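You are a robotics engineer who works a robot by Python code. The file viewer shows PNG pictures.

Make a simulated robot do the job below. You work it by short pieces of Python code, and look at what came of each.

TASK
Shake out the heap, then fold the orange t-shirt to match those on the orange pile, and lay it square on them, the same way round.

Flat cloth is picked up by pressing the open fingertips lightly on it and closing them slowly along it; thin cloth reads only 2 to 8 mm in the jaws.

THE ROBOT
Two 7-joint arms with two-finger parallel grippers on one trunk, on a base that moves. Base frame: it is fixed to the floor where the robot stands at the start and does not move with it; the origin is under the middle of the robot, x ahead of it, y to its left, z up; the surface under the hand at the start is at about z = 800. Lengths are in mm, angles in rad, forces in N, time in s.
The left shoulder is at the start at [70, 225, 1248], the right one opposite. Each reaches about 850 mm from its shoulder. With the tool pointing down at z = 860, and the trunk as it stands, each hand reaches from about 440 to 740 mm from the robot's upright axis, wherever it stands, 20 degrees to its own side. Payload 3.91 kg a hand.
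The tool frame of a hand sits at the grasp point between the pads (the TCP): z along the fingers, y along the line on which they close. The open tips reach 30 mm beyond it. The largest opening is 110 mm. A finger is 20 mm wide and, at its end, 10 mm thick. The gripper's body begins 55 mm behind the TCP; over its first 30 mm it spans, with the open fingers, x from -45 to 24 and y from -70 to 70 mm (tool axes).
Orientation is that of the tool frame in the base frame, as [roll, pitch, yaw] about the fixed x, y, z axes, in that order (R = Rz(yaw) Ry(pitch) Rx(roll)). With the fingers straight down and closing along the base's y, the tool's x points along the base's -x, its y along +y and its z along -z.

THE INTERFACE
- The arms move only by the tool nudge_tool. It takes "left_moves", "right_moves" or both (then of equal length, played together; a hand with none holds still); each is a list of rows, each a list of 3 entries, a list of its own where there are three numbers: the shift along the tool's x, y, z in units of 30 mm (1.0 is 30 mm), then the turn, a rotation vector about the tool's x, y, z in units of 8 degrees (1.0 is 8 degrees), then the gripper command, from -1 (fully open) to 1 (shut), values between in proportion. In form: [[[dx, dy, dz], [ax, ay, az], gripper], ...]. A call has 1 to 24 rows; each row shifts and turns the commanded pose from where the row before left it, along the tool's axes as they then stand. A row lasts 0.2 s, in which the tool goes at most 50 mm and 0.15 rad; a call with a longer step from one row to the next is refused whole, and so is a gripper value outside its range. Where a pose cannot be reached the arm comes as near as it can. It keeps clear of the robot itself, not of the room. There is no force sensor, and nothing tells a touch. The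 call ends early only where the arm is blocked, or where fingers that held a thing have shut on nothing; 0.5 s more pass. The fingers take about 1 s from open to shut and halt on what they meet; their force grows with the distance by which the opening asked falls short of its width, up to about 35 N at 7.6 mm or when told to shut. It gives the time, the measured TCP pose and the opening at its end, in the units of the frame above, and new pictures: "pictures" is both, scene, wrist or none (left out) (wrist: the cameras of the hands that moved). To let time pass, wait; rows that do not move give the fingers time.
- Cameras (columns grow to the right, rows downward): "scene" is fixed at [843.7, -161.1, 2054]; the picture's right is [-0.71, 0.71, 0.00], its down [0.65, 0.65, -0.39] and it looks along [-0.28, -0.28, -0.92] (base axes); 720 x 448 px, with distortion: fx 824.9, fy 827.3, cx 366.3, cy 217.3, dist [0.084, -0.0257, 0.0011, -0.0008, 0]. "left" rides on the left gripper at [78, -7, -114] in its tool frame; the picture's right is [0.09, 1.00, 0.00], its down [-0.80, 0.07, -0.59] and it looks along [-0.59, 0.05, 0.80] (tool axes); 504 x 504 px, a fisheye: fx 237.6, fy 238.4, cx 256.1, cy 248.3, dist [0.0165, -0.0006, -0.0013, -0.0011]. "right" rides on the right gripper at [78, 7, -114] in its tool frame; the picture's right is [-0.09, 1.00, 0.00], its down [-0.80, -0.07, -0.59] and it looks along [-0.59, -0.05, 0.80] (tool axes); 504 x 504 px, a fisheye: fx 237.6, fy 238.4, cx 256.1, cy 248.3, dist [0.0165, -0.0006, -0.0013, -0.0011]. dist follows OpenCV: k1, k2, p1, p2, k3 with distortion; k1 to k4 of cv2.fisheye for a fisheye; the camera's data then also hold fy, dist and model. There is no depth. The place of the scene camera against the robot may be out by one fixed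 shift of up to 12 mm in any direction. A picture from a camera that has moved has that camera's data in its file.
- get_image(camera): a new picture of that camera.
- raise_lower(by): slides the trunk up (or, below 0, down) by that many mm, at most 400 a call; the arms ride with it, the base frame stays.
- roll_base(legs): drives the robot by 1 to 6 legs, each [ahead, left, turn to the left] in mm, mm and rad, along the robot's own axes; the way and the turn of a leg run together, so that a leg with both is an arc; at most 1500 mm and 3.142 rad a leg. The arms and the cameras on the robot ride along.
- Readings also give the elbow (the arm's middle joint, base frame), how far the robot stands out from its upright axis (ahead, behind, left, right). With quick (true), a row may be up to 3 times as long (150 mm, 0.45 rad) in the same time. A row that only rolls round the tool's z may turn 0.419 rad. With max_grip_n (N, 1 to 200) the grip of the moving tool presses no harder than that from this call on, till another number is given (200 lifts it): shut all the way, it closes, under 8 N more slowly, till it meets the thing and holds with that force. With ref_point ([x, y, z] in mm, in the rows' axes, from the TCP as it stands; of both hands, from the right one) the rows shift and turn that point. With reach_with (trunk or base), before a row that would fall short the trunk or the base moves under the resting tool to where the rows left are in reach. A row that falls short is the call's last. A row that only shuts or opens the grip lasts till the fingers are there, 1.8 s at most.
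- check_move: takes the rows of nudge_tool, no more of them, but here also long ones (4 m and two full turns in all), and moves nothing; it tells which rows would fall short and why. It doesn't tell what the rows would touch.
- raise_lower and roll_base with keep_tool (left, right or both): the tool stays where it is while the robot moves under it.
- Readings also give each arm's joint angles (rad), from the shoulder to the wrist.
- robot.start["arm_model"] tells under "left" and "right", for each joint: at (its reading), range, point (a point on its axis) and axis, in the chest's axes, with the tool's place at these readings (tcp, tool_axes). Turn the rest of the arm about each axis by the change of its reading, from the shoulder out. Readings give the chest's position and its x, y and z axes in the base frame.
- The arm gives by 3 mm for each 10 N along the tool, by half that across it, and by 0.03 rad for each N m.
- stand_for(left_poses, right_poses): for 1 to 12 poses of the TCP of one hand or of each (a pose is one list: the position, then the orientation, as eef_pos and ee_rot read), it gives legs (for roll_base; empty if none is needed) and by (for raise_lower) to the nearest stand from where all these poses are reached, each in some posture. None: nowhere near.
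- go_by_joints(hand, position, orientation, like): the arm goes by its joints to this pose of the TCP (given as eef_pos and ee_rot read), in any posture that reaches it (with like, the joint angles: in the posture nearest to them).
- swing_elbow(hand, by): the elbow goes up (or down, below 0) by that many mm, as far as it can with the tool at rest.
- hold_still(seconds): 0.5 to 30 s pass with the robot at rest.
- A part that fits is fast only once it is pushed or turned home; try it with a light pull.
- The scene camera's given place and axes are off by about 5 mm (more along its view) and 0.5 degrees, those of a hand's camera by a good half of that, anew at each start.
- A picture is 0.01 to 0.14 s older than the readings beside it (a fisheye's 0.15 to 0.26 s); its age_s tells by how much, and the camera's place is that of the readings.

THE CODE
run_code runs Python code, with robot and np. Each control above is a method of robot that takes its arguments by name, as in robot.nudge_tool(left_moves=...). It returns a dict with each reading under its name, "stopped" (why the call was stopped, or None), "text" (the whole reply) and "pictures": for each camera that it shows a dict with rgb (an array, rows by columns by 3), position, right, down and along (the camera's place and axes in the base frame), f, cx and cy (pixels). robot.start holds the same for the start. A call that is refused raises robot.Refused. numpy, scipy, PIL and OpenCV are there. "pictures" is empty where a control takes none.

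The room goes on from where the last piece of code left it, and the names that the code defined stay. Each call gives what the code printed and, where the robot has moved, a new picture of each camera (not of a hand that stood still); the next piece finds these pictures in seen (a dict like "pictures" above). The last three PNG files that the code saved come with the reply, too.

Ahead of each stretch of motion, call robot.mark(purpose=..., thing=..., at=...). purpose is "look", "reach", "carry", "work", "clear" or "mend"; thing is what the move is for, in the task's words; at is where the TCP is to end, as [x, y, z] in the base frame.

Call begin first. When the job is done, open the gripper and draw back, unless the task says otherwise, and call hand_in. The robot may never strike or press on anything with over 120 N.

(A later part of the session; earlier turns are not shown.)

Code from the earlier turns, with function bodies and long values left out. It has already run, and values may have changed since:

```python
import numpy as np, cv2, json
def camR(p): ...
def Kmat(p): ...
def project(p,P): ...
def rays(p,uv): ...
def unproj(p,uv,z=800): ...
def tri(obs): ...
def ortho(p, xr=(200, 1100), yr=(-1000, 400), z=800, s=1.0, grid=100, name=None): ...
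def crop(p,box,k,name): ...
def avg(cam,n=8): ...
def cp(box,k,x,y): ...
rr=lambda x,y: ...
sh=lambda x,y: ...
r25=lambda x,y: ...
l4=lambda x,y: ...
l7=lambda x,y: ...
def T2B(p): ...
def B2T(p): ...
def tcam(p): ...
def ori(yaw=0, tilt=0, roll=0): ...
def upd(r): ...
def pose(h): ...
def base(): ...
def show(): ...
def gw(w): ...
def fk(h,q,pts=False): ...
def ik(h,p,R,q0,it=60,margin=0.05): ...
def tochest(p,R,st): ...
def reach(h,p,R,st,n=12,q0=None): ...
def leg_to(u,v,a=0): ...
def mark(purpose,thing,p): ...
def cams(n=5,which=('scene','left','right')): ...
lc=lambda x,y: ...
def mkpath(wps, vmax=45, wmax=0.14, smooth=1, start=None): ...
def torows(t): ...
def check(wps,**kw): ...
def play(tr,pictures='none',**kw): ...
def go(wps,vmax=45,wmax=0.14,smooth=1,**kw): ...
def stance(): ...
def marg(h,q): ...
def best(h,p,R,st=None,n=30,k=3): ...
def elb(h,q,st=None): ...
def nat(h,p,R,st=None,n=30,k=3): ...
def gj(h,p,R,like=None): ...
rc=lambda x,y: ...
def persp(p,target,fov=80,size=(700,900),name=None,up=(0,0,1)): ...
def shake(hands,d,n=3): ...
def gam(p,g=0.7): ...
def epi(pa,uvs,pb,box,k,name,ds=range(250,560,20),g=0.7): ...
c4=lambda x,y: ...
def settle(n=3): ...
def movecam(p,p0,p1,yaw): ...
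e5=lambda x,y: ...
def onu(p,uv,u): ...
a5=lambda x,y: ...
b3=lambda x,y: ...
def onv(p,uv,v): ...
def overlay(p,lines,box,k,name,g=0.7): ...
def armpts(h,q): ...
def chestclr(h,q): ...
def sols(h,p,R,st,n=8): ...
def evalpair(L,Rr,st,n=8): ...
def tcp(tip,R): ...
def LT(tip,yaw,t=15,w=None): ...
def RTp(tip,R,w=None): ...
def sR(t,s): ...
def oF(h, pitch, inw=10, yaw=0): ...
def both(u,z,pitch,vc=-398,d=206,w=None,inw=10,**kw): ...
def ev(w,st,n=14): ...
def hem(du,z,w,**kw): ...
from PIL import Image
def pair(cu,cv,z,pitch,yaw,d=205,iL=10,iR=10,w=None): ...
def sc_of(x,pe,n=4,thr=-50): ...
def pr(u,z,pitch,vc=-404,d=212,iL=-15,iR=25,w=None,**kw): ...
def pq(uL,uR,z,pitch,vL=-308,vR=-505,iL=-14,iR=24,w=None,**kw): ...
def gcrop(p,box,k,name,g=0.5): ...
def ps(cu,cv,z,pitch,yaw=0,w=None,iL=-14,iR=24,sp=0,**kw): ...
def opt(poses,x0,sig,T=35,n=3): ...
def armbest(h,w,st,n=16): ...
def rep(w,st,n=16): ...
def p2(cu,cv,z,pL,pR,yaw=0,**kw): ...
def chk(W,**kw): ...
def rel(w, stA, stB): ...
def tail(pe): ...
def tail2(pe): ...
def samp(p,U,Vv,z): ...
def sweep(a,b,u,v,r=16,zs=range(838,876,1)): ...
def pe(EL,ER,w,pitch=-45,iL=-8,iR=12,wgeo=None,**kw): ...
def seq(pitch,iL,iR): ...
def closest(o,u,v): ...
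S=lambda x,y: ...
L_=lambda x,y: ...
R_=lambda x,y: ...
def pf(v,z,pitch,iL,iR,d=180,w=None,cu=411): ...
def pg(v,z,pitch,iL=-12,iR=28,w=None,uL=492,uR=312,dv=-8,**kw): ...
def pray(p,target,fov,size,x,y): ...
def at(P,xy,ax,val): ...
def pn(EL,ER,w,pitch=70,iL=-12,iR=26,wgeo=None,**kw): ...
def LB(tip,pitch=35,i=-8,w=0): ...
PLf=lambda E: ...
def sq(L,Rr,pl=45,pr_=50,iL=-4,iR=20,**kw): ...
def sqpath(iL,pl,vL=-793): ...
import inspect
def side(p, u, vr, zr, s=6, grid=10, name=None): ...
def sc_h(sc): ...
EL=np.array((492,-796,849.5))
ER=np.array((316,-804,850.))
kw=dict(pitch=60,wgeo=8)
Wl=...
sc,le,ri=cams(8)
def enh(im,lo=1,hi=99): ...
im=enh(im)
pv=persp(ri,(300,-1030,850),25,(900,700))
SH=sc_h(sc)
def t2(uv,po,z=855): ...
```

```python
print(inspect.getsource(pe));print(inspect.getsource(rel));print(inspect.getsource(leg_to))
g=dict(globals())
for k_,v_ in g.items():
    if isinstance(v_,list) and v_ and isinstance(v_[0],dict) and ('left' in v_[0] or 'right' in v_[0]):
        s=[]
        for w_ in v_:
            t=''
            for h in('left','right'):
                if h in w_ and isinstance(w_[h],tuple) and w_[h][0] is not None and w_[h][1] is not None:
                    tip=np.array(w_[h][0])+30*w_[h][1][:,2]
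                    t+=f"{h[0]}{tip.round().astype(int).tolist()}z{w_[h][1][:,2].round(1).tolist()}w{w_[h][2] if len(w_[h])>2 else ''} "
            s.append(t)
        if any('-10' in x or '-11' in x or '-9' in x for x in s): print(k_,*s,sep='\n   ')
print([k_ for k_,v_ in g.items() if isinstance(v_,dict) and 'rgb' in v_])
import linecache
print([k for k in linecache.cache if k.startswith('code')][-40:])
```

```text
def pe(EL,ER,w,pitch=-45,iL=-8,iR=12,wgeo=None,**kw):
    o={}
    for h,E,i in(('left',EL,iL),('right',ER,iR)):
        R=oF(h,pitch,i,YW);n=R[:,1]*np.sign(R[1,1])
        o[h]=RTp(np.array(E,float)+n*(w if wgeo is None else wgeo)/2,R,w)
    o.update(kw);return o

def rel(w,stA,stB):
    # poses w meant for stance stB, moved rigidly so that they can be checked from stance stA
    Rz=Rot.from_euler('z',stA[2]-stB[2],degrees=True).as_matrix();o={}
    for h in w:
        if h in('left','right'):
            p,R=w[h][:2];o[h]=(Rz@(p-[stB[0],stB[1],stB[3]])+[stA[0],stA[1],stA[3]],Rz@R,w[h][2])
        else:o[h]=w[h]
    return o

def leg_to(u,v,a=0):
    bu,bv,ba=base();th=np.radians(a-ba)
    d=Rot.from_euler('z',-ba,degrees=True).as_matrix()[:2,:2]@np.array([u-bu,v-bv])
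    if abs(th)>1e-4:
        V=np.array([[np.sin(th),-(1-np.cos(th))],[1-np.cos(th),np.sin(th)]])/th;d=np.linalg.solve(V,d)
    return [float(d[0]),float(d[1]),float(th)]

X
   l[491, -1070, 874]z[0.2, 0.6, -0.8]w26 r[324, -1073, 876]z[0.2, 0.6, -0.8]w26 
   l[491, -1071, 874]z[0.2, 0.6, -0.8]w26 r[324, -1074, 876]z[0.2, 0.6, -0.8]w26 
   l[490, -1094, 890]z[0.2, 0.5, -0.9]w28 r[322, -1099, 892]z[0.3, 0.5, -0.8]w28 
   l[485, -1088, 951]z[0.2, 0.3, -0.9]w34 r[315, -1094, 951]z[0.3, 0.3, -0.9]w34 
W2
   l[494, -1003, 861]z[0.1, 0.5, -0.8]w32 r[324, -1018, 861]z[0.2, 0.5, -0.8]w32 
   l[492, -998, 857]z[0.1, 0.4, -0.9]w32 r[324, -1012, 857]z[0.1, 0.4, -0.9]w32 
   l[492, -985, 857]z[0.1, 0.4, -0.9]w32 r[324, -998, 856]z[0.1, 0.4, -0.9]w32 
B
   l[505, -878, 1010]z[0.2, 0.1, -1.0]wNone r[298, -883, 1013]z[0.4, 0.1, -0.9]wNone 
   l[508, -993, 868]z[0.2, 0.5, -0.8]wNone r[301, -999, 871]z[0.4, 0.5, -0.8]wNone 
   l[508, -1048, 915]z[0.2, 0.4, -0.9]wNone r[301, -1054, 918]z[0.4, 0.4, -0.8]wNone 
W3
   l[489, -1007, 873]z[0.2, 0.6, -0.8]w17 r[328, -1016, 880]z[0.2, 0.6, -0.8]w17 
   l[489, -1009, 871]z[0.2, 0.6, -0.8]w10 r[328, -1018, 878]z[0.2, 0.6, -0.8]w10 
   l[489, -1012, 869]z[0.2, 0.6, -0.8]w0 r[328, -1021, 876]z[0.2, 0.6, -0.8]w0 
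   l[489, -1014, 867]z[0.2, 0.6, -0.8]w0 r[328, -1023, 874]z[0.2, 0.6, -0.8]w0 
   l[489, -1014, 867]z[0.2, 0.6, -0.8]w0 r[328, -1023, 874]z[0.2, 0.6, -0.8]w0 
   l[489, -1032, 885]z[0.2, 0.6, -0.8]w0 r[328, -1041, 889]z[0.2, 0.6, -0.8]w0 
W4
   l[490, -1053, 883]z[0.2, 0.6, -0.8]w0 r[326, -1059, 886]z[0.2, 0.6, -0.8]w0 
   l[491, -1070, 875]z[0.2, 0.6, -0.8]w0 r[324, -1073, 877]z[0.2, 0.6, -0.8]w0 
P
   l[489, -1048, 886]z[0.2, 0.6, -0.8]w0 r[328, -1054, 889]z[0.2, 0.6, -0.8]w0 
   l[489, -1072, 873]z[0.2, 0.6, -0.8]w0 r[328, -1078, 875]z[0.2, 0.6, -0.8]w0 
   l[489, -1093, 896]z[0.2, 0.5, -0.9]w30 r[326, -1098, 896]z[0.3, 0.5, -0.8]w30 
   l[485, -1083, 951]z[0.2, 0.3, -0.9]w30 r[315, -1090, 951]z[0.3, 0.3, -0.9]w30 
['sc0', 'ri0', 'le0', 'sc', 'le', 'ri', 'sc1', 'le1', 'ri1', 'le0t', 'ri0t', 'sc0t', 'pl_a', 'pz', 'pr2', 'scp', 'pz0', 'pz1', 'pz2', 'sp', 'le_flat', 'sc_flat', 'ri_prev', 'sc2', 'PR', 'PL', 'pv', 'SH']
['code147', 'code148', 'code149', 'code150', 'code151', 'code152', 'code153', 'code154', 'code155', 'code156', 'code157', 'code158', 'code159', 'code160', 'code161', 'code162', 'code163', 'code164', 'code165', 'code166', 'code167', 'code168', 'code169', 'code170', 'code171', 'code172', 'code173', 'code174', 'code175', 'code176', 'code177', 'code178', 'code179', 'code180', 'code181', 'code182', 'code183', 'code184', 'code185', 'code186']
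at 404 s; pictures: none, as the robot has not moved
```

```python
kw=dict(pitch=60,wgeo=8)
Wm=[pn((513,-708,896),(337,-708,896),0,n=3,**kw),pn((513,-701,878),(337,-701,878),0,n=2,**kw),pn((513,-699,857),(337,-699,857),0,n=2,**kw)]
Wr=[pn((513,-699,856),(337,-699,856),26,n=2,**kw),pn((511,-668,868),(333,-668,868),30,n=2,**kw),pn((500,-650,930),(325,-655,930),30,pitch=35,wgeo=8)]
c=chk(Wm+Wr,vmax=30);print(c)
if 'fall short' not in c[1]:
    mark('mend','orange t-shirt',Wm[-1]['left'][0])
    r=go(Wm,vmax=20,smooth=1)
    settle();show()
    sc,le,ri=cams(5)
    ortho(sc,(200,620),(-1140,-640),z=850,s=2,grid=50,name='o1.png')
    persp(le,(520,-800,850),70,(700,700),'o2.png');persp(ri,(290,-800,850),80,(900,700),'o3.png')
```

```text
(14, 'every row is in reach')
left 7 rows; err [ 0.3 -0.  -0.2] 0.007 w 8.0
right 7 rows; err [ 0.1 -0.7  0.3] 0.004 w 7.2
left [ 506.6 -675.7  874.9] z [ 0.23 -0.84 -0.49] y [ 0.01 -0.5   0.87] w 8.0 q [ 0.31 -0.07  0.4   1.33 -0.79 -0.65 -1.83] elb [ 178. -319.  973.]
right [ 323.4 -678.6  874.2] z [ 0.45 -0.77 -0.45] y [-0.01  0.5  -0.87] w 7.2 q [ 1.12 -0.07 -1.78  1.25 -1.03 -1.48  1.58] elb [   1. -706. 1118.]
base [ -98.2 -335.4  -45.7] chest z 1251.9 clock 405.6 stopped None
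at 406 s; pictures: scene, right, left, o1.png, o2.png, o3.png
```

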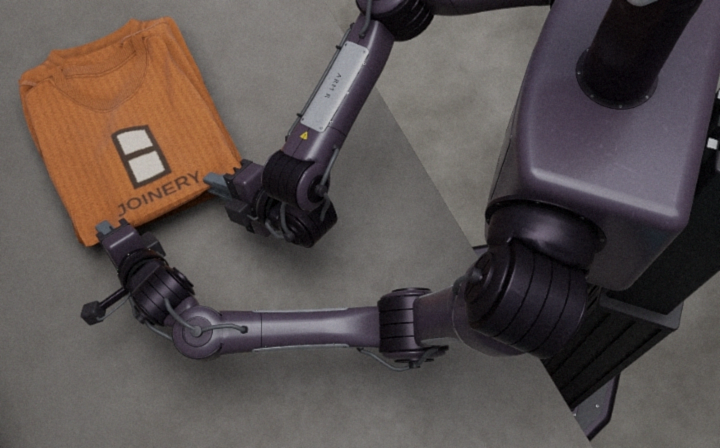

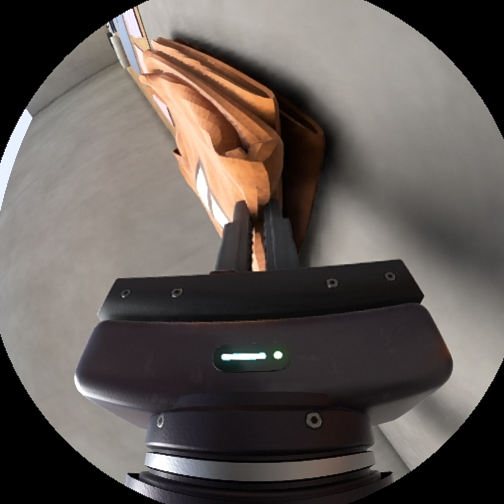

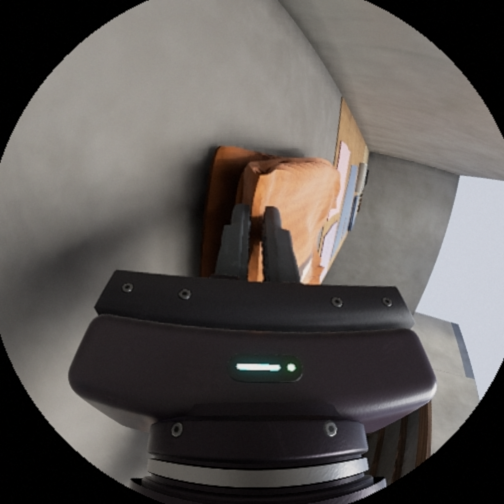

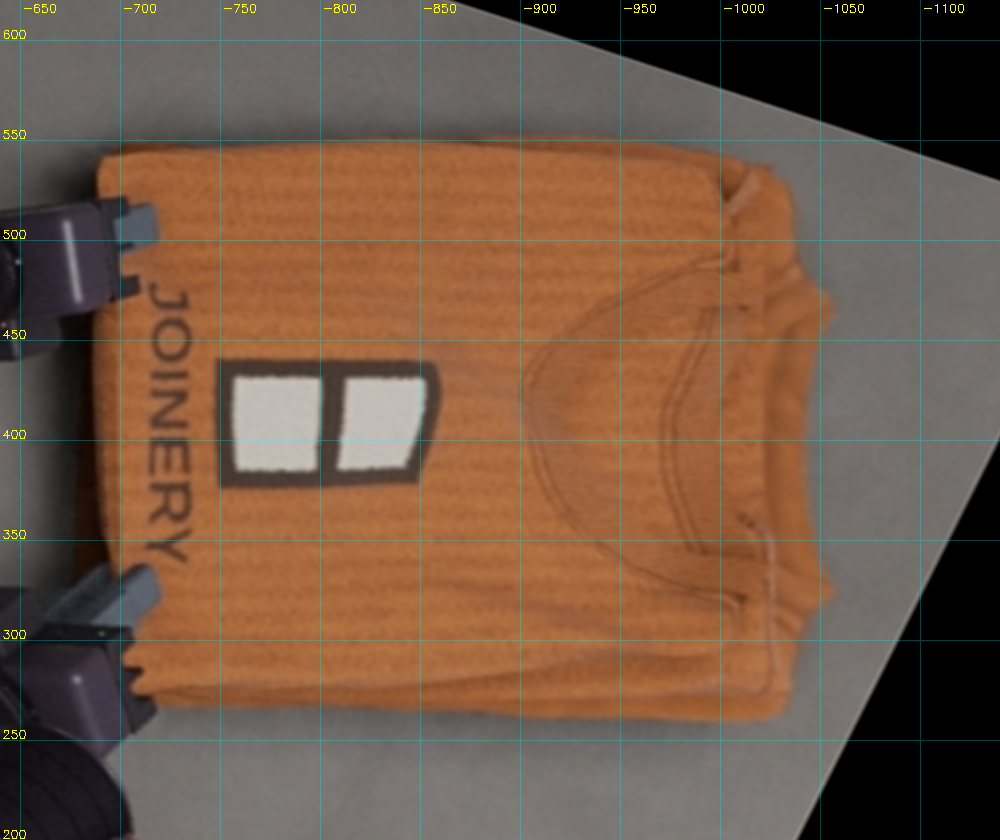

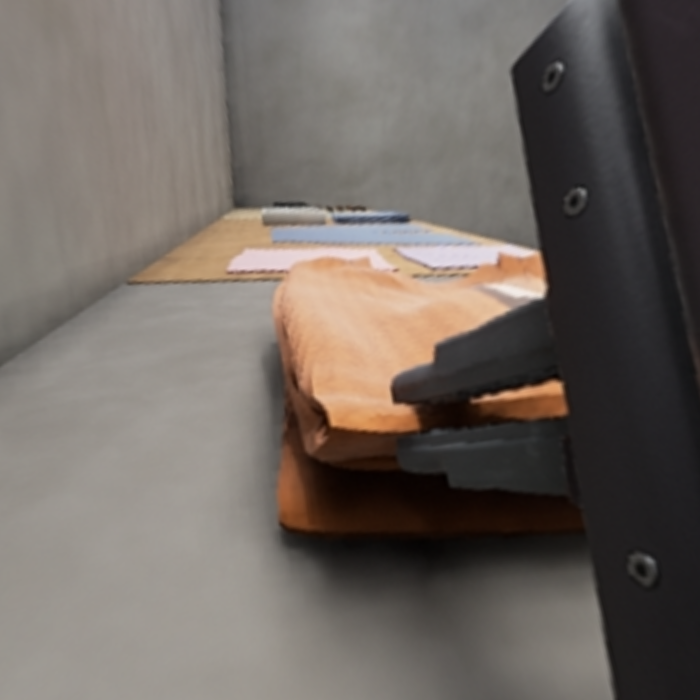

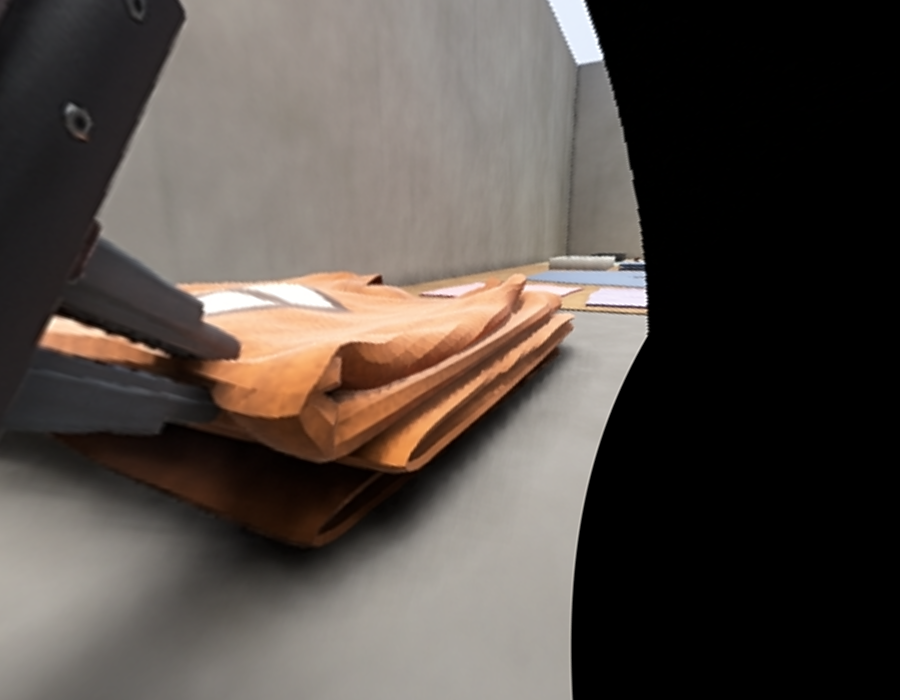

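```python
st=stance();print(st)
K=dict(pitch=-38,iL=-11,iR=14)
def neck(dv=0):
    return [pe((488,-1066,950),(320,-1071,950),26,wgeo=4,pitch=-20,iL=-13,iR=20),pe((494,-1035,888),(326,-1040,890),24,**K),pe((494,-1012,857),(326,-1016,860),24,**K),pe((494,-985,857),(326,-989,860),24,**K),
     pe((494,-982,866),(326,-986,870),0,wgeo=4,**K),pe((492,-1010,890),(324,-1014,892),0,wgeo=4,**K),pe((491,-1045,872),(323,-1048,874),0,wgeo=4,pitch=-36,iL=-12,iR=14),
     pe((490,-1072,889),(322,-1076,891),28,wgeo=4,pitch=-28,iL=-13,iR=16),pe((485,-1075,950),(315,-1080,950),34,wgeo=4,pitch=-20,iL=-13,iR=20)]
for z in(1252,1290,1332):
  for bv in(-780,-800,-820):
    S_=(-100,bv,-46,z)
    Wt=Wr[:2]+[rel(w,st,S_) for w in neck()]
    print(S_,chk(Wt,vmax=80,wmax=0.3))
```

```text
(np.float64(-98.19146542331335), np.float64(-335.41157719736253), np.float64(-45.73994902341673), 1251.9)
(-100, -780, -46, 1252) (18, 'left hand would fall short: row 9, 10, 11, 12, 13, 14, 15, 16, 18 (row 9: joint 6 at its end (1 is at the shoulder); short by 4.0 mm and 0.105 rad)\nright hand would fall short: row 8, 9, 10, 11, 12, 13, 14, 15, 16, 17, 18 (row 8: ')
(-100, -800, -46, 1252) (18, 'left hand would fall short: row 9, 10, 11, 12, 13, 14, 15, 16, 17, 18 (row 9: joint 6 at its end (1 is at the shoulder); short by 6.0 mm and 0.14 rad)\nright hand would fall short: row 8, 9, 10, 11, 12, 13, 14, 15, 16, 17, 18 (row ')
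(-100, -820, -46, 1252) (18, 'left hand would fall short: row 9, 10, 11, 12, 13, 14, 15, 16, 17, 18 (row 9: joint 6 at its end (1 is at the shoulder); short by 9.0 mm and 0.175 rad)\nright hand would fall short: row 8, 9, 10, 11, 12, 13, 14, 15, 16, 17, 18 (row')
(-100, -780, -46, 1290) (18, 'every row is in reach')
(-100, -800, -46, 1290) (18, 'left hand would fall short: row 10, 11, 14, 15, 18 (row 10: joint 6 at its end (1 is at the shoulder); short by 16.0 mm and 0.14 rad)\nright hand would fall short: row 8, 9, 10, 11, 12, 13, 14, 15, 16, 17, 18 (row 8: the arm would ')
(-100, -820, -46, 1290) (18, 'left hand would fall short: row 10, 11, 12, 13, 14, 15, 18 (row 10: joint 6 at its end (1 is at the shoulder); short by 23.0 mm and 0.192 rad)\nright hand would fall short: row 8, 9, 10, 11, 12, 13, 14, 15, 16, 17, 18 (row 8: the a')
(-100, -780, -46, 1332) (18, 'every row is in reach')
(-100, -800, -46, 1332) (18, 'every row is in reach')
(-100, -820, -46, 1332) (18, 'every row is in reach')
at 406 s; pictures: scene
```

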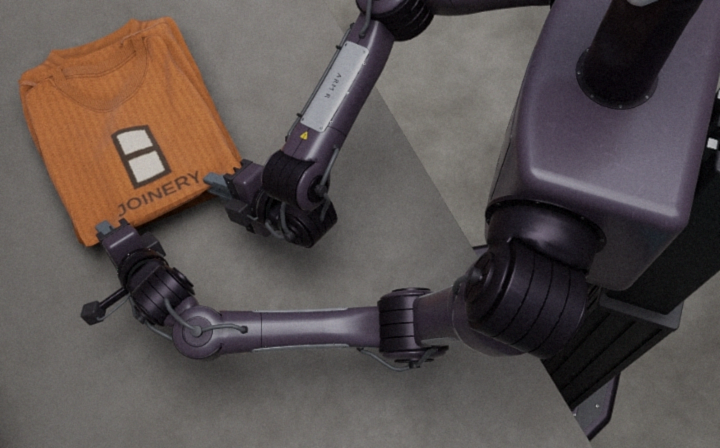

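```python
S_=(-100,-790,-46,1332)
Wt=[Wr[0],Wr[1],rel(neck()[0],st,S_)]
c=chk(Wt,vmax=30,wmax=0.14);print(c)
if 'fall short' not in c[1]:
    mark('clear','orange t-shirt',Wt[-1]['left'][0])
    go(Wt,vmax=30,wmax=0.14,smooth=1);show()
    mark('mend','shoulders of the orange t-shirt',neck()[0]['left'][0])
    r=upd(robot.raise_lower(by=80));print(r['stopped']);show()
    sc,le,ri=cams(4)
    ortho(sc,(200,620),(-1140,-640),z=850,s=2,grid=50,name='o1.png')
    persp(le,(420,-760,840),70,(900,700),'o2.png');persp(ri,(380,-760,840),70,(900,700),'o3.png')
```

```text
(14, 'every row is in reach')
left 14 rows; err [-0.2 -1.3  0.5] 0.005 w 25.1
right 14 rows; err [ 0.   0.1 -0.6] 0.007 w 27.0
left [ 484.3 -618.4  898.6] z [ 0.21  0.34 -0.91] y [ 0.02 -0.94 -0.35] w 25.1 q [ 0.74  0.04 -0.17  1.01 -0.7  -1.96 -1.59] elb [ 269. -380. 1046.]
right [ 313.1 -622.5  896.5] z [ 0.34  0.33 -0.88] y [-0.03  0.94  0.34] w 27.0 q [ 0.93  0.14 -1.    1.27 -1.34 -0.43  1.56] elb [ -61. -738. 1082.]
base [ -98.2 -335.4  -45.7] chest z 1252.9 clock 409.9 stopped None
None
left [ 484.4 -618.8  978.1] z [ 0.21  0.34 -0.91] y [ 0.02 -0.94 -0.35] w 25.1 q [ 0.74  0.05 -0.18  1.02 -0.66 -1.96 -1.62] elb [ 270. -379. 1123.]
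right [ 313.  -622.6  975.7] z [ 0.34  0.33 -0.88] y [-0.03  0.94  0.34] w 27.0 q [ 0.93  0.14 -1.    1.27 -1.34 -0.42  1.57] elb [ -61. -738. 1161.]
base [ -98.2 -335.4  -45.7] chest z 1331.4 clock 411.4 stopped None
at 411 s; pictures: scene, right, left, o1.png, o2.png, o3.png
```

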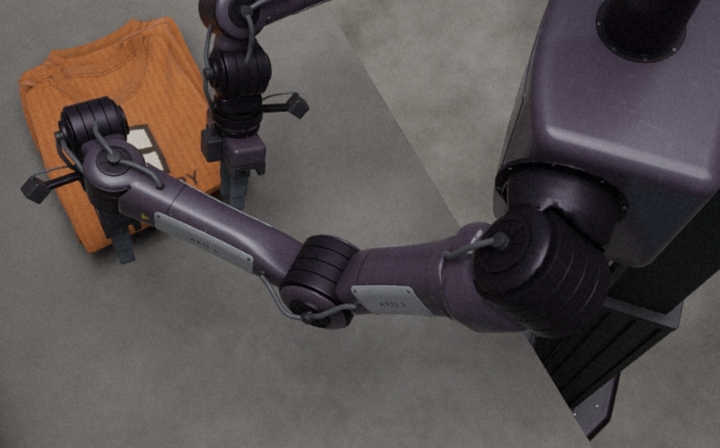

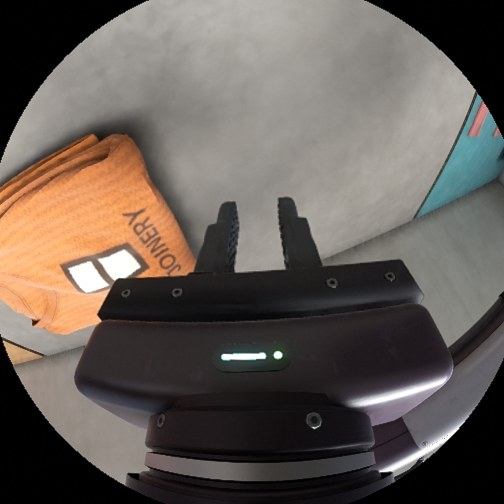

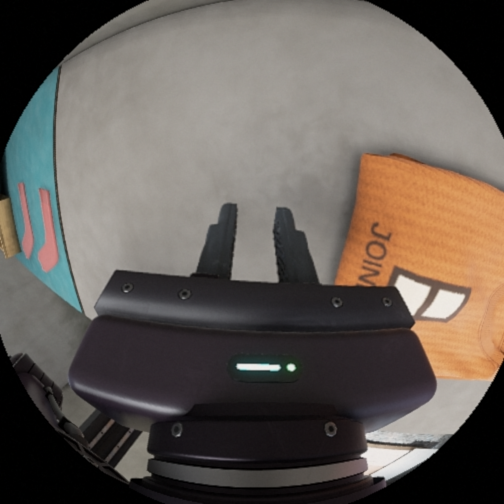

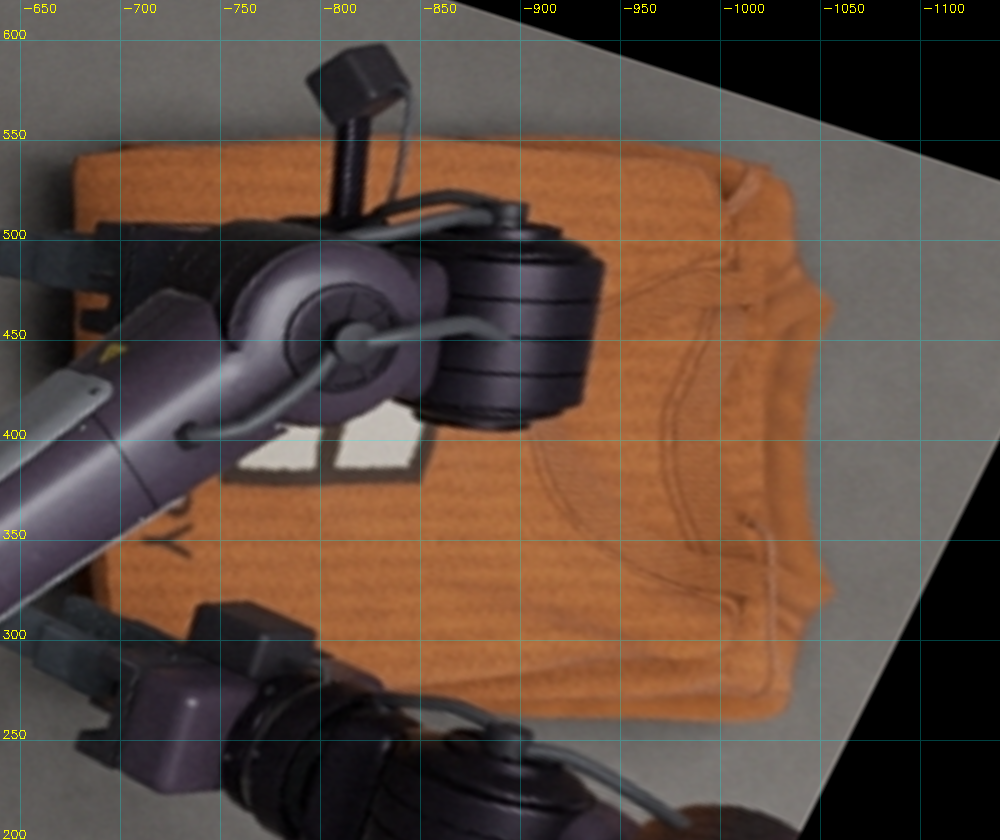

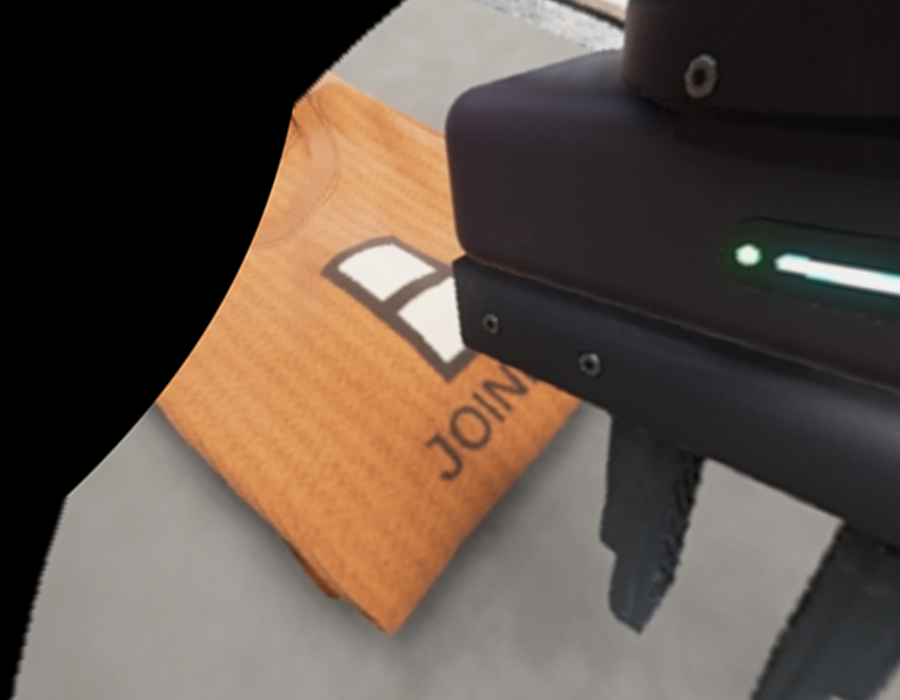

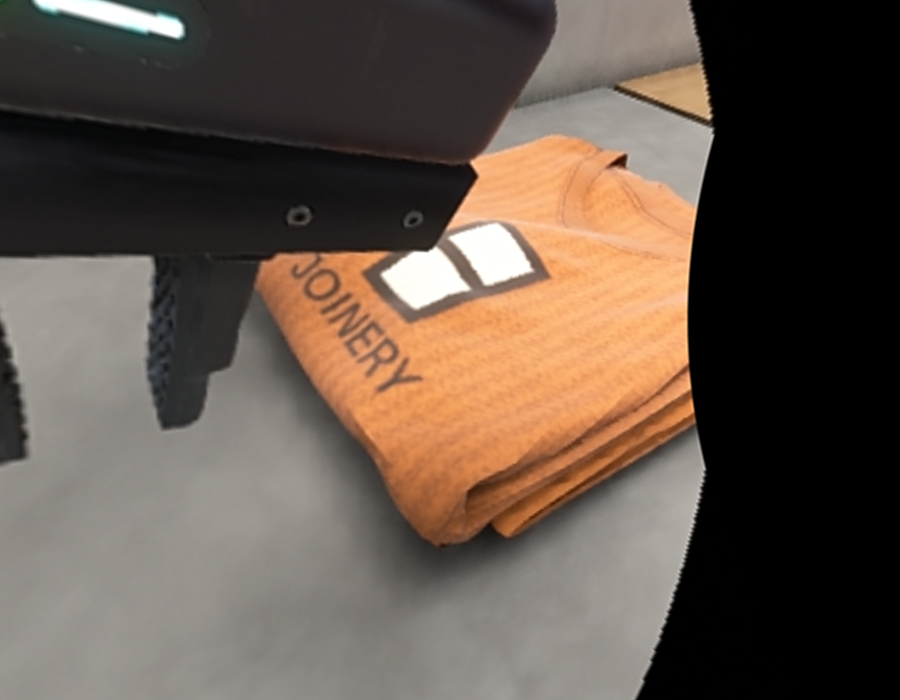

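```python
r=upd(robot.roll_base(legs=[leg_to(-101,-790,-46)]));print(r['stopped']);settle();show()
sc,le,ri=cams(8)
ortho(le,(200,620),(-1140,-840),z=860,s=2.5,grid=50,name='o1.png')
ortho(ri,(200,620),(-1140,-840),z=860,s=2.5,grid=50,name='o2.png')
ortho(sc,(200,620),(-1140,-640),z=850,s=2,grid=50,name='o3.png')
print(le['position'],ri['position'])
```

```text
None
left [  478.1 -1074.2   978.9] z [ 0.22  0.34 -0.91] y [ 0.02 -0.94 -0.35] w 25.1 q [ 0.74  0.05 -0.18  1.02 -0.66 -1.96 -1.62] elb [ 263. -833. 1123.]
right [  306.6 -1077.2   976.7] z [ 0.34  0.33 -0.88] y [-0.02  0.94  0.34] w 27.0 q [ 0.93  0.14 -1.    1.28 -1.34 -0.42  1.57] elb [  -68. -1192.  1161.]
base [-101.7 -794.1  -46.3] chest z 1331.4 clock 414.9 stopped None
[  529.89 -1110.04  1100.8 ] [  195.22 -1100.48  1053.4 ]
at 415 s; pictures: scene, right, left, o1.png, o2.png, o3.png
```

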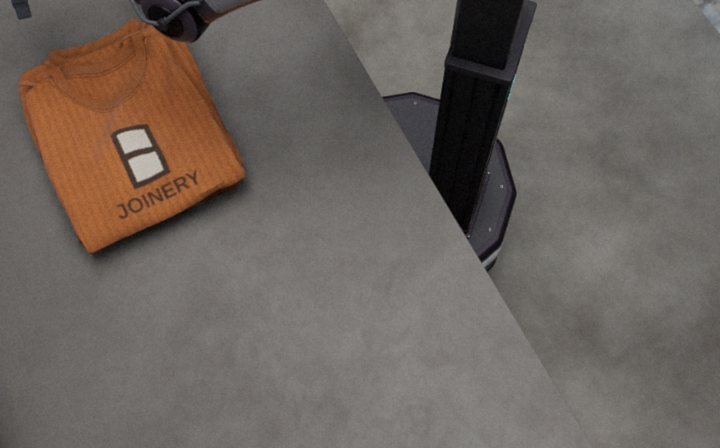

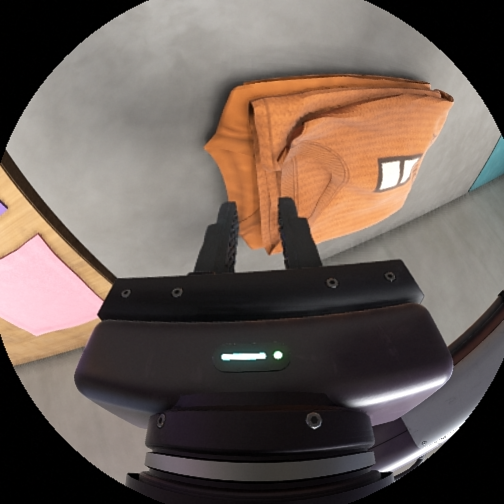

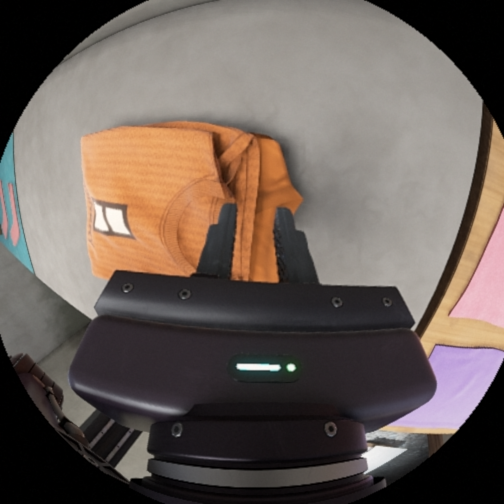

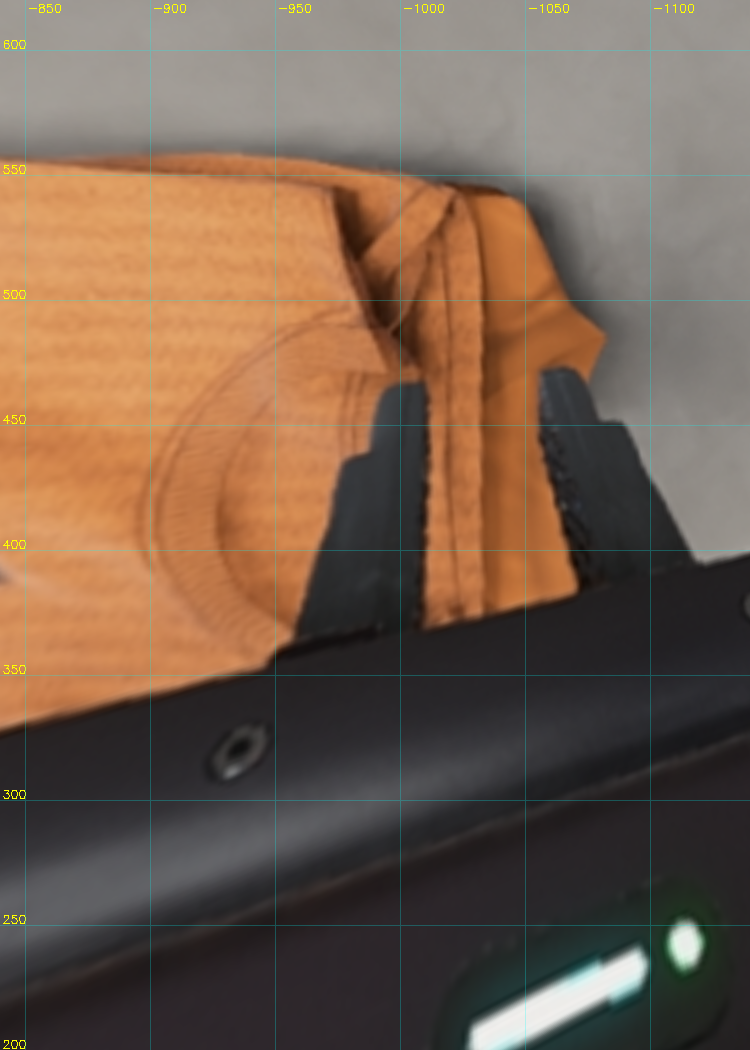

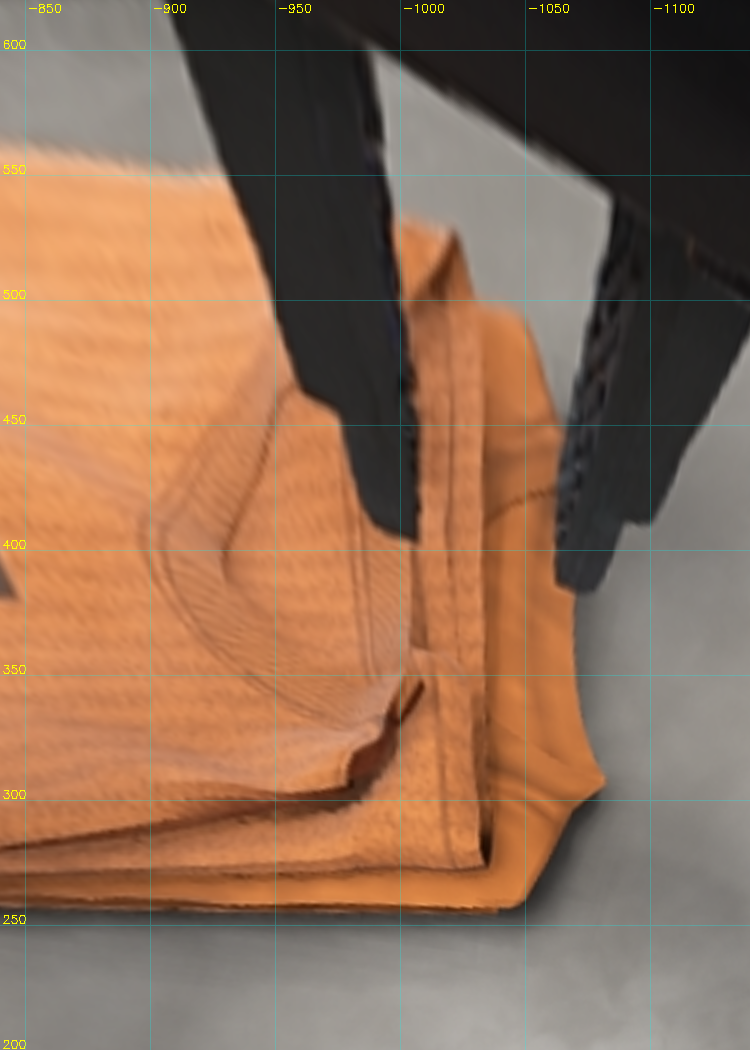

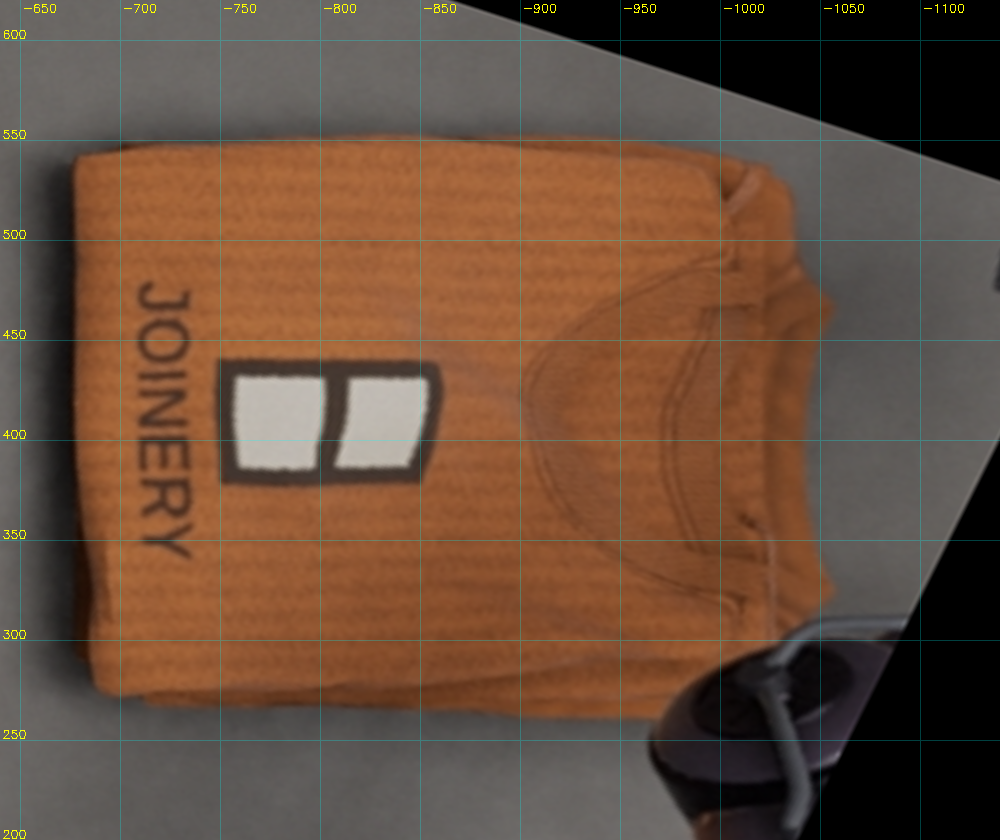

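```python
def t3(*obs):
    A=np.zeros((3,3));b=np.zeros(3);L=[]
    for p,pt in obs:
        o=np.asarray(p['position'],float);d=np.array(pt,float)-o;d/=np.linalg.norm(d);M=np.eye(3)-np.outer(d,d);A+=M;b+=M@o;L.append((M,o))
    X=np.linalg.solve(A,b);return X.round(1),[round(float(np.linalg.norm(M@(X-o))),1) for M,o in L]
def atz(p,pt,z):
    o=np.asarray(p['position'],float);d=np.array(pt,float)-o;return (o+d*(z-o[2])/d[2]).round(1)
X,_=t3((le,(546,-1022,860)),(ri,(528,-1021,860)));print('hem far',X,_,atz(sc,(536,-1022,850),X[2]))
X,_=t3((le,(415,-898,860)),(ri,(405,-898,860)));print('neck',X,_,atz(sc,(420,-903,850),X[2]))
def zo(p,ur,vr,z,s,name):
    im=enh(ortho(p,ur,vr,z=z,s=s,grid=0)) if p is sc else ortho(p,ur,vr,z=z,s=s,grid=0)
    for v in range(int(np.ceil(vr[0]/10)*10),vr[1]+1,10):
        c=int((vr[1]-v)*s);cv2.line(im,(c,0),(c,8),(0,255,255),1)
        if v%20==0:cv2.putText(im,str(v),(c+2,20),0,0.4,(0,255,255),1)
    for u in range(int(np.ceil(ur[0]/10)*10),ur[1]+1,10):
        r_=int((ur[1]-u)*s);cv2.line(im,(0,r_),(8,r_),(0,255,255),1);cv2.putText(im,str(u),(10,r_+4),0,0.4,(0,255,255),1)
    if name:Image.fromarray(im).save(name)
    return im
Image.fromarray(np.hstack([zo(p,(440,560),(-1060,-950),865,5,None) for p in(le,sc)])).save('o1.png')
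Image.fromarray(np.hstack([zo(p,(260,380),(-1060,-950),865,5,None) for p in(ri,sc)])).save('o2.png')
Image.fromarray(np.hstack([persp(le,(500,-1000,860),28,(600,600))['rgb'],persp(ri,(320,-1000,860),32,(600,600))['rgb']])).save('o3.png')
```

```text
hem far [  546.7 -1017.2   848.9] [0.7, 0.7] [  536.2 -1022.9   848.9]
neck [ 411.8 -891.8  853.5] [0.4, 0.4] [ 419.9 -900.6  853.5]
at 415 s; pictures: o1.png, o2.png, o3.png
```

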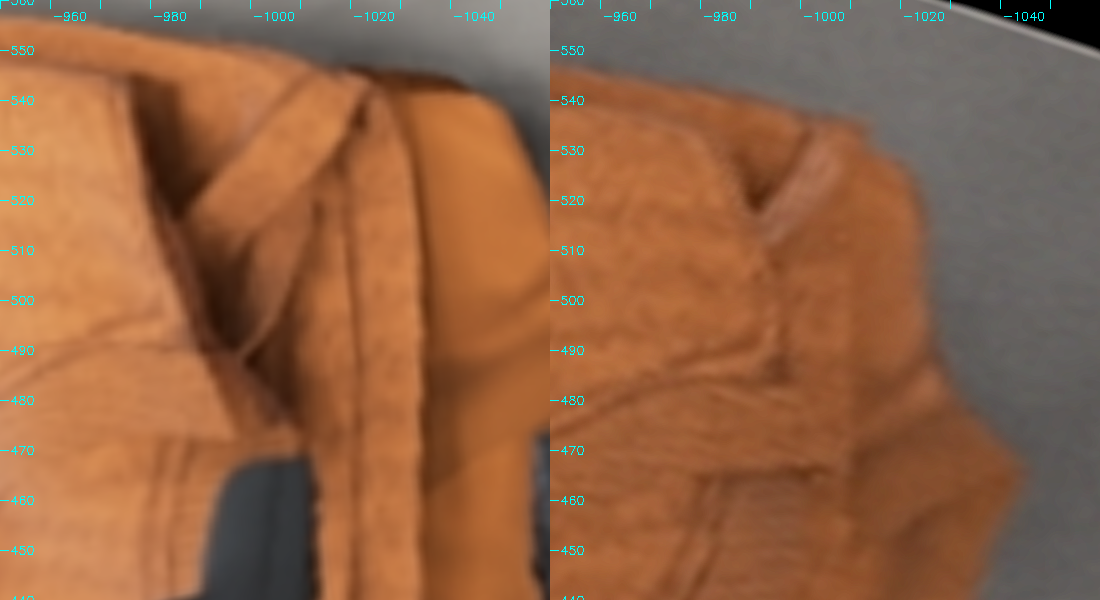

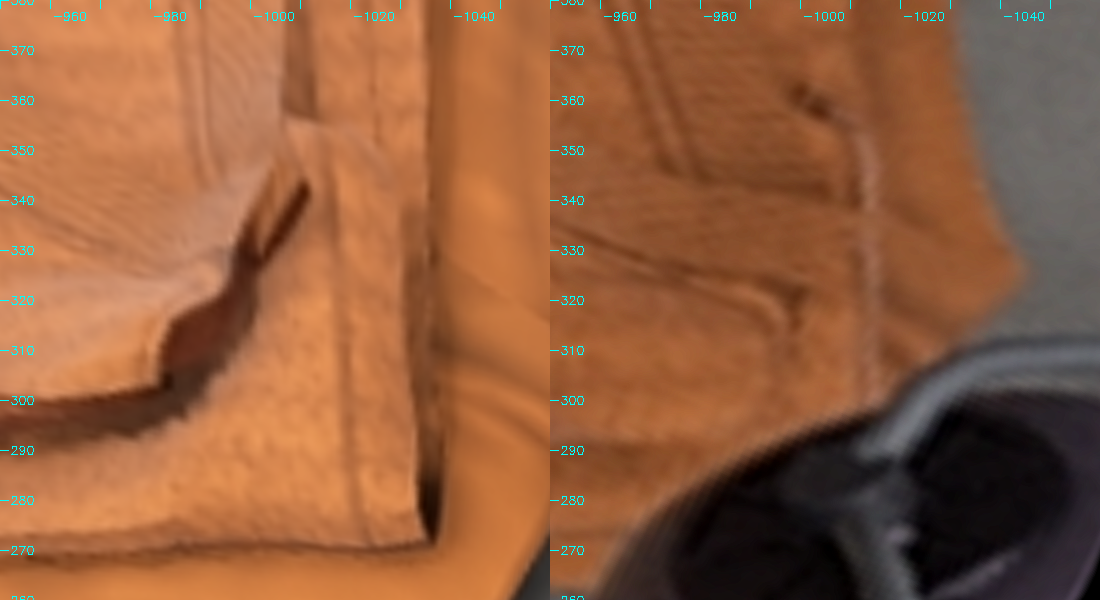

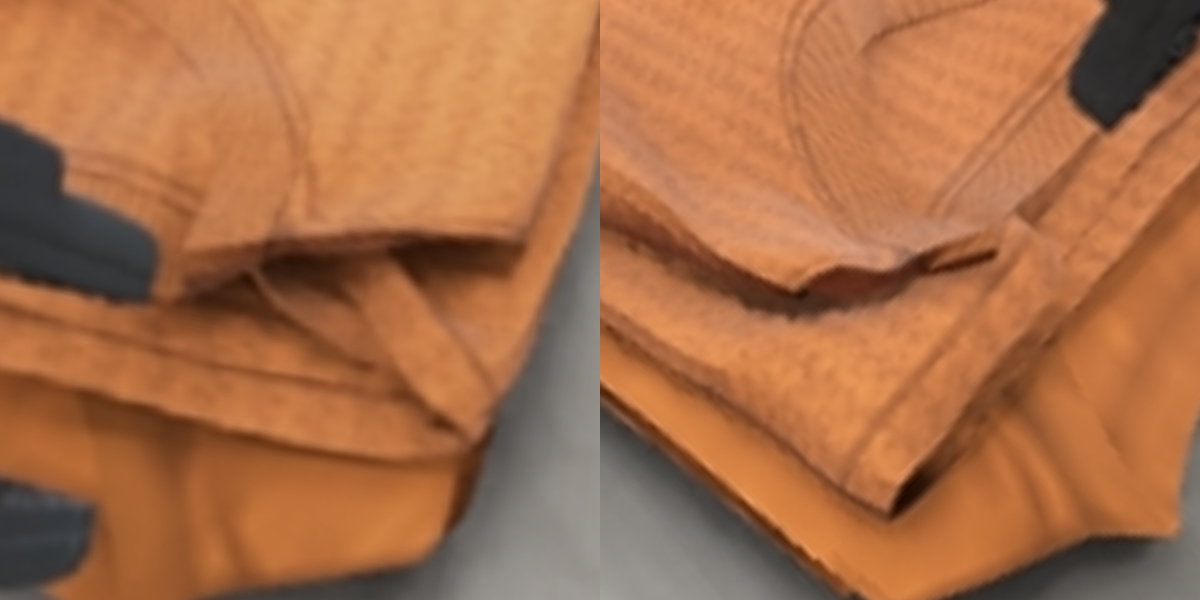

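```python
Image.fromarray(np.hstack([zo(p,(330,500),(-880,-690),858,2.5,None) for p in(le,ri,sc)])).save('o1.png')
print(np.array(robot.get_image(camera='left').keys()) if False else '')
```

```text
at 415 s; pictures: o1.png
```

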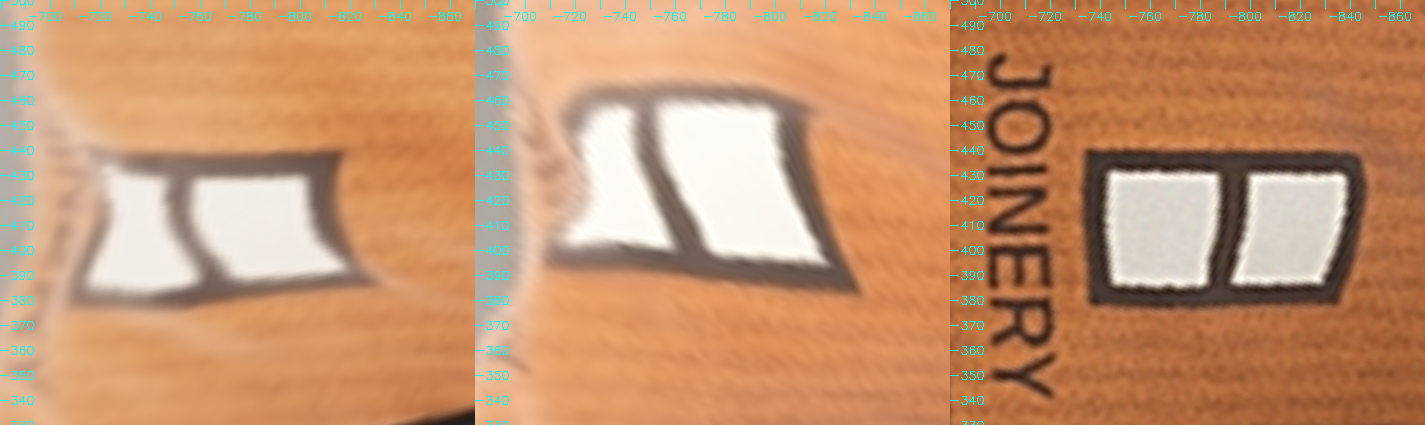

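```python
def P_(x,y,i): return (500-y/2.5,-690-(x-475*i)/2.5,858)
offs=[]
for a,b,c in (((308,176),(776,102),(1347,174)),((354,272),(828,265),(1325,286)),((190,176),(655,101),(1249,174)),((234,282),(708,258),(1231,288)),((167,175),(636,101),(1219,172)),((200,286),(678,250),(1207,288))):
    X,e=t3((le,P_(*a,0)),(ri,P_(*b,1)));s_=atz(sc,P_(*c,2),X[2]);print(X,e,s_,(X-s_).round(1));offs.append(X-s_)
off=np.mean(offs,0);print(off)
SH=dict(sc);SH['position']=np.array(sc['position'])+off
def ts(p,a,b,z=865): return t3((p,(*a,z)),(SH,(b[0]+off[0],b[1]+off[1],z)))
print('far shoulder outer',ts(le,(543,-975),(535,-982)))
print('far collar seam',ts(le,(491,-988),(486,-996)))
print('far collar tip',ts(le,(472,-997),(467,-1007)))
print('far hem',ts(le,(543,-1023),(534,-1013)))
print('far hem mid',ts(le,(480,-1034),(475,-1010)))
print('pile collar far',t3((le,(484,-1082,860)),(SH,(467+off[0],-1057+off[1],850))))
print('pile collar near',t3((ri,(307,-1082,860)),(SH,(323+off[0],-1057+off[1],850))))
print('pile corner far',ts(le,(539,-1048),(525,-1022)))
print('near collar seam',ts(ri,(328,-997),(321,-1000)))
print('near collar tip',ts(ri,(345,-1012),(336,-1017)))
print('near shoulder',ts(ri,(304,-981),(296,-992)))
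print('near flap corner',ts(ri,(356,-1007),(361,-1000)))
```

```text
[ 436.8 -834.7  874.9] [0.5, 0.5] [ 429.6 -837.9  874.9] [7.2 3.2 0. ]
[ 392.2 -833.6  859.8] [0.0, 0.0] [ 385.6 -838.9  859.8] [6.6 5.3 0. ]
[ 436.8 -790.9  875.1] [0.4, 0.4] [ 429.6 -799.1  875.1] [7.2 8.2 0. ]
[ 390.9 -792.2  864. ] [0.4, 0.4] [ 384.7 -798.8  864. ] [6.2 6.6 0. ]
[ 437.4 -783.   875. ] [0.8, 0.8] [ 430.3 -787.4  875. ] [7.1 4.4 0. ]
[ 391.5 -784.2  866.9] [1.0, 1.0] [ 384.7 -787.5  866.9] [6.8 3.3 0. ]
[6.85 5.17 0.  ]
far shoulder outer (array([ 542.3, -975.8,  866.3]), [0.6, 0.6])
far collar seam (array([ 492. , -989.1,  867.4]), [0.6, 0.6])
far collar tip (array([ 473.3, -998.8,  869. ]), [0.3, 0.3])
far hem (array([  543.2, -1018.2,   851.8]), [0.5, 0.5])
far hem mid (array([  479.5, -1025.2,   841. ]), [4.7, 4.7])
pile collar far (array([  476.2, -1077.2,   818.8]), [0.1, 0.1])
pile collar near (array([  329.4, -1077.6,   819.4]), [1.1, 1.1])
pile corner far (array([  537.9, -1040.4,   835.2]), [2.2, 2.2])
near collar seam (array([ 328.3, -996.2,  863.8]), [0.6, 0.6])
near collar tip (array([  343.5, -1012. ,   865.7]), [0.9, 0.9])
near shoulder (array([ 302.5, -983.5,  868.8]), [0.7, 0.7])
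near flap corner (array([  366.7, -1002.1,   854.2]), [1.4, 1.4])
at 415 s; pictures: none, as the robot has not moved
```

```python
for pt in(-38,-42,-46):
    K=dict(pitch=pt,iL=-11,iR=14)
    W=[pe((498,-1030,885),(324,-1036,885),30,**K),pe((499,-1003,857),(323,-1008,858),30,**K,n=2),pe((499,-975,855),(323,-980,856),30,**K,n=3),pe((499,-973,864),(323,-978,865),30,**K,n=2)]
    P=[pe((499,-970,863),(323,-975,864),0,wgeo=4,**K),pe((499,-990,892),(323,-995,893),0,wgeo=4,**K),pe((498,-1020,886),(322,-1024,887),0,wgeo=4,pitch=-38,iL=-11,iR=14),pe((498,-1036,870),(322,-1038,870),0,wgeo=4,pitch=-36,iL=-12,iR=14),
       pe((497,-1062,885),(320,-1065,885),28,wgeo=4,pitch=-28,iL=-13,iR=16),pe((485,-1075,950),(315,-1080,950),34,wgeo=4,pitch=-20,iL=-13,iR=20)]
    print(pt,chk(W+P,vmax=40))
```

```text
-38 (16, 'every row is in reach')
-42 (16, 'every row is in reach')
-46 (17, 'every row is in reach')
at 415 s; pictures: scene
```

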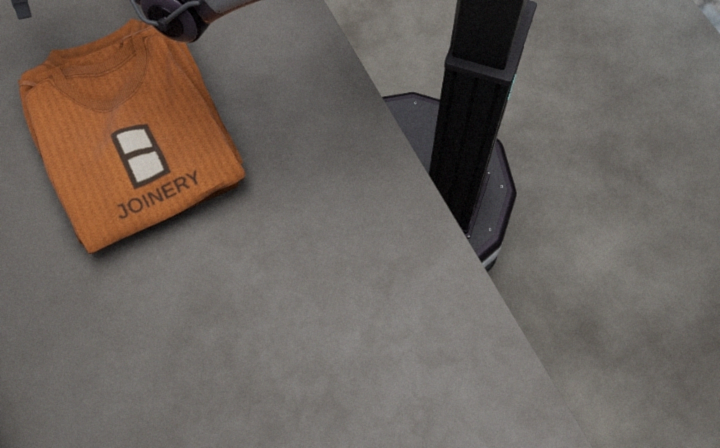

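```python
K=dict(pitch=-47,iL=-11,iR=14)
W=[pe((497,-1032,890),(323,-1038,890),30,pitch=-42,iL=-11,iR=15),pe((499,-1006,860),(323,-1012,861),30,**K,n=3)]
Wn=[pe((499,-975,855),(323,-980,856),30,**K,n=3),pe((499,-973,864),(323,-978,865),30,**K,n=2)]
P=[pe((499,-970,863),(323,-975,864),0,wgeo=4,**K),pe((499,-990,892),(323,-995,893),0,wgeo=4,pitch=-44,iL=-11,iR=14)]+P[2:]
c=chk(W+Wn+P,vmax=40);print(c)
if 'fall short' not in c[1]:
    mark('mend','shoulders of the orange t-shirt',Wn[-1]['left'][0])
    go(W,vmax=30,wmax=0.12,smooth=1)
    settle();show()
    sc,le,ri=cams(8)
    Image.fromarray(np.hstack([persp(le,(500,-995,860),36,(650,650))['rgb'],persp(ri,(322,-1000,860),40,(650,650))['rgb']])).save('o3.png')
    Image.fromarray(np.vstack([side(le,499,(-1060,-940),(820,900),s=6),side(ri,323,(-1060,-940),(820,900),s=6)])).save('o2.png')
    print(le['position'],ri['position'])
```

```text
(17, 'every row is in reach')
left 7 rows; err [ 1.4 -5.6  4.2] 0.015 w 29.3
right 7 rows; err [0.1 0.4 0.3] 0.002 w 30.0
left [  495.  -1023.    895.3] z [ 0.17  0.71 -0.68] y [ 0.01 -0.69 -0.72] w 29.3 q [ 1.01 -0.04 -0.67  0.18 -0.   -1.75 -2.15] elb [ 269. -891. 1186.]
right [  316.1 -1022.8   892.1] z [ 0.23  0.72 -0.66] y [-0.02  0.68  0.73] w 30.0 q [ 0.99 -0.11 -1.22  0.55 -1.25  0.23  1.3 ] elb [   -7. -1140.  1175.]
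base [-101.7 -794.1  -46.3] chest z 1331.2 clock 417.4 stopped None
[  552.14 -1107.46   986.7 ] [  214.95 -1086.86   959.  ]
at 417 s; pictures: scene, right, left, o3.png, o2.png
```

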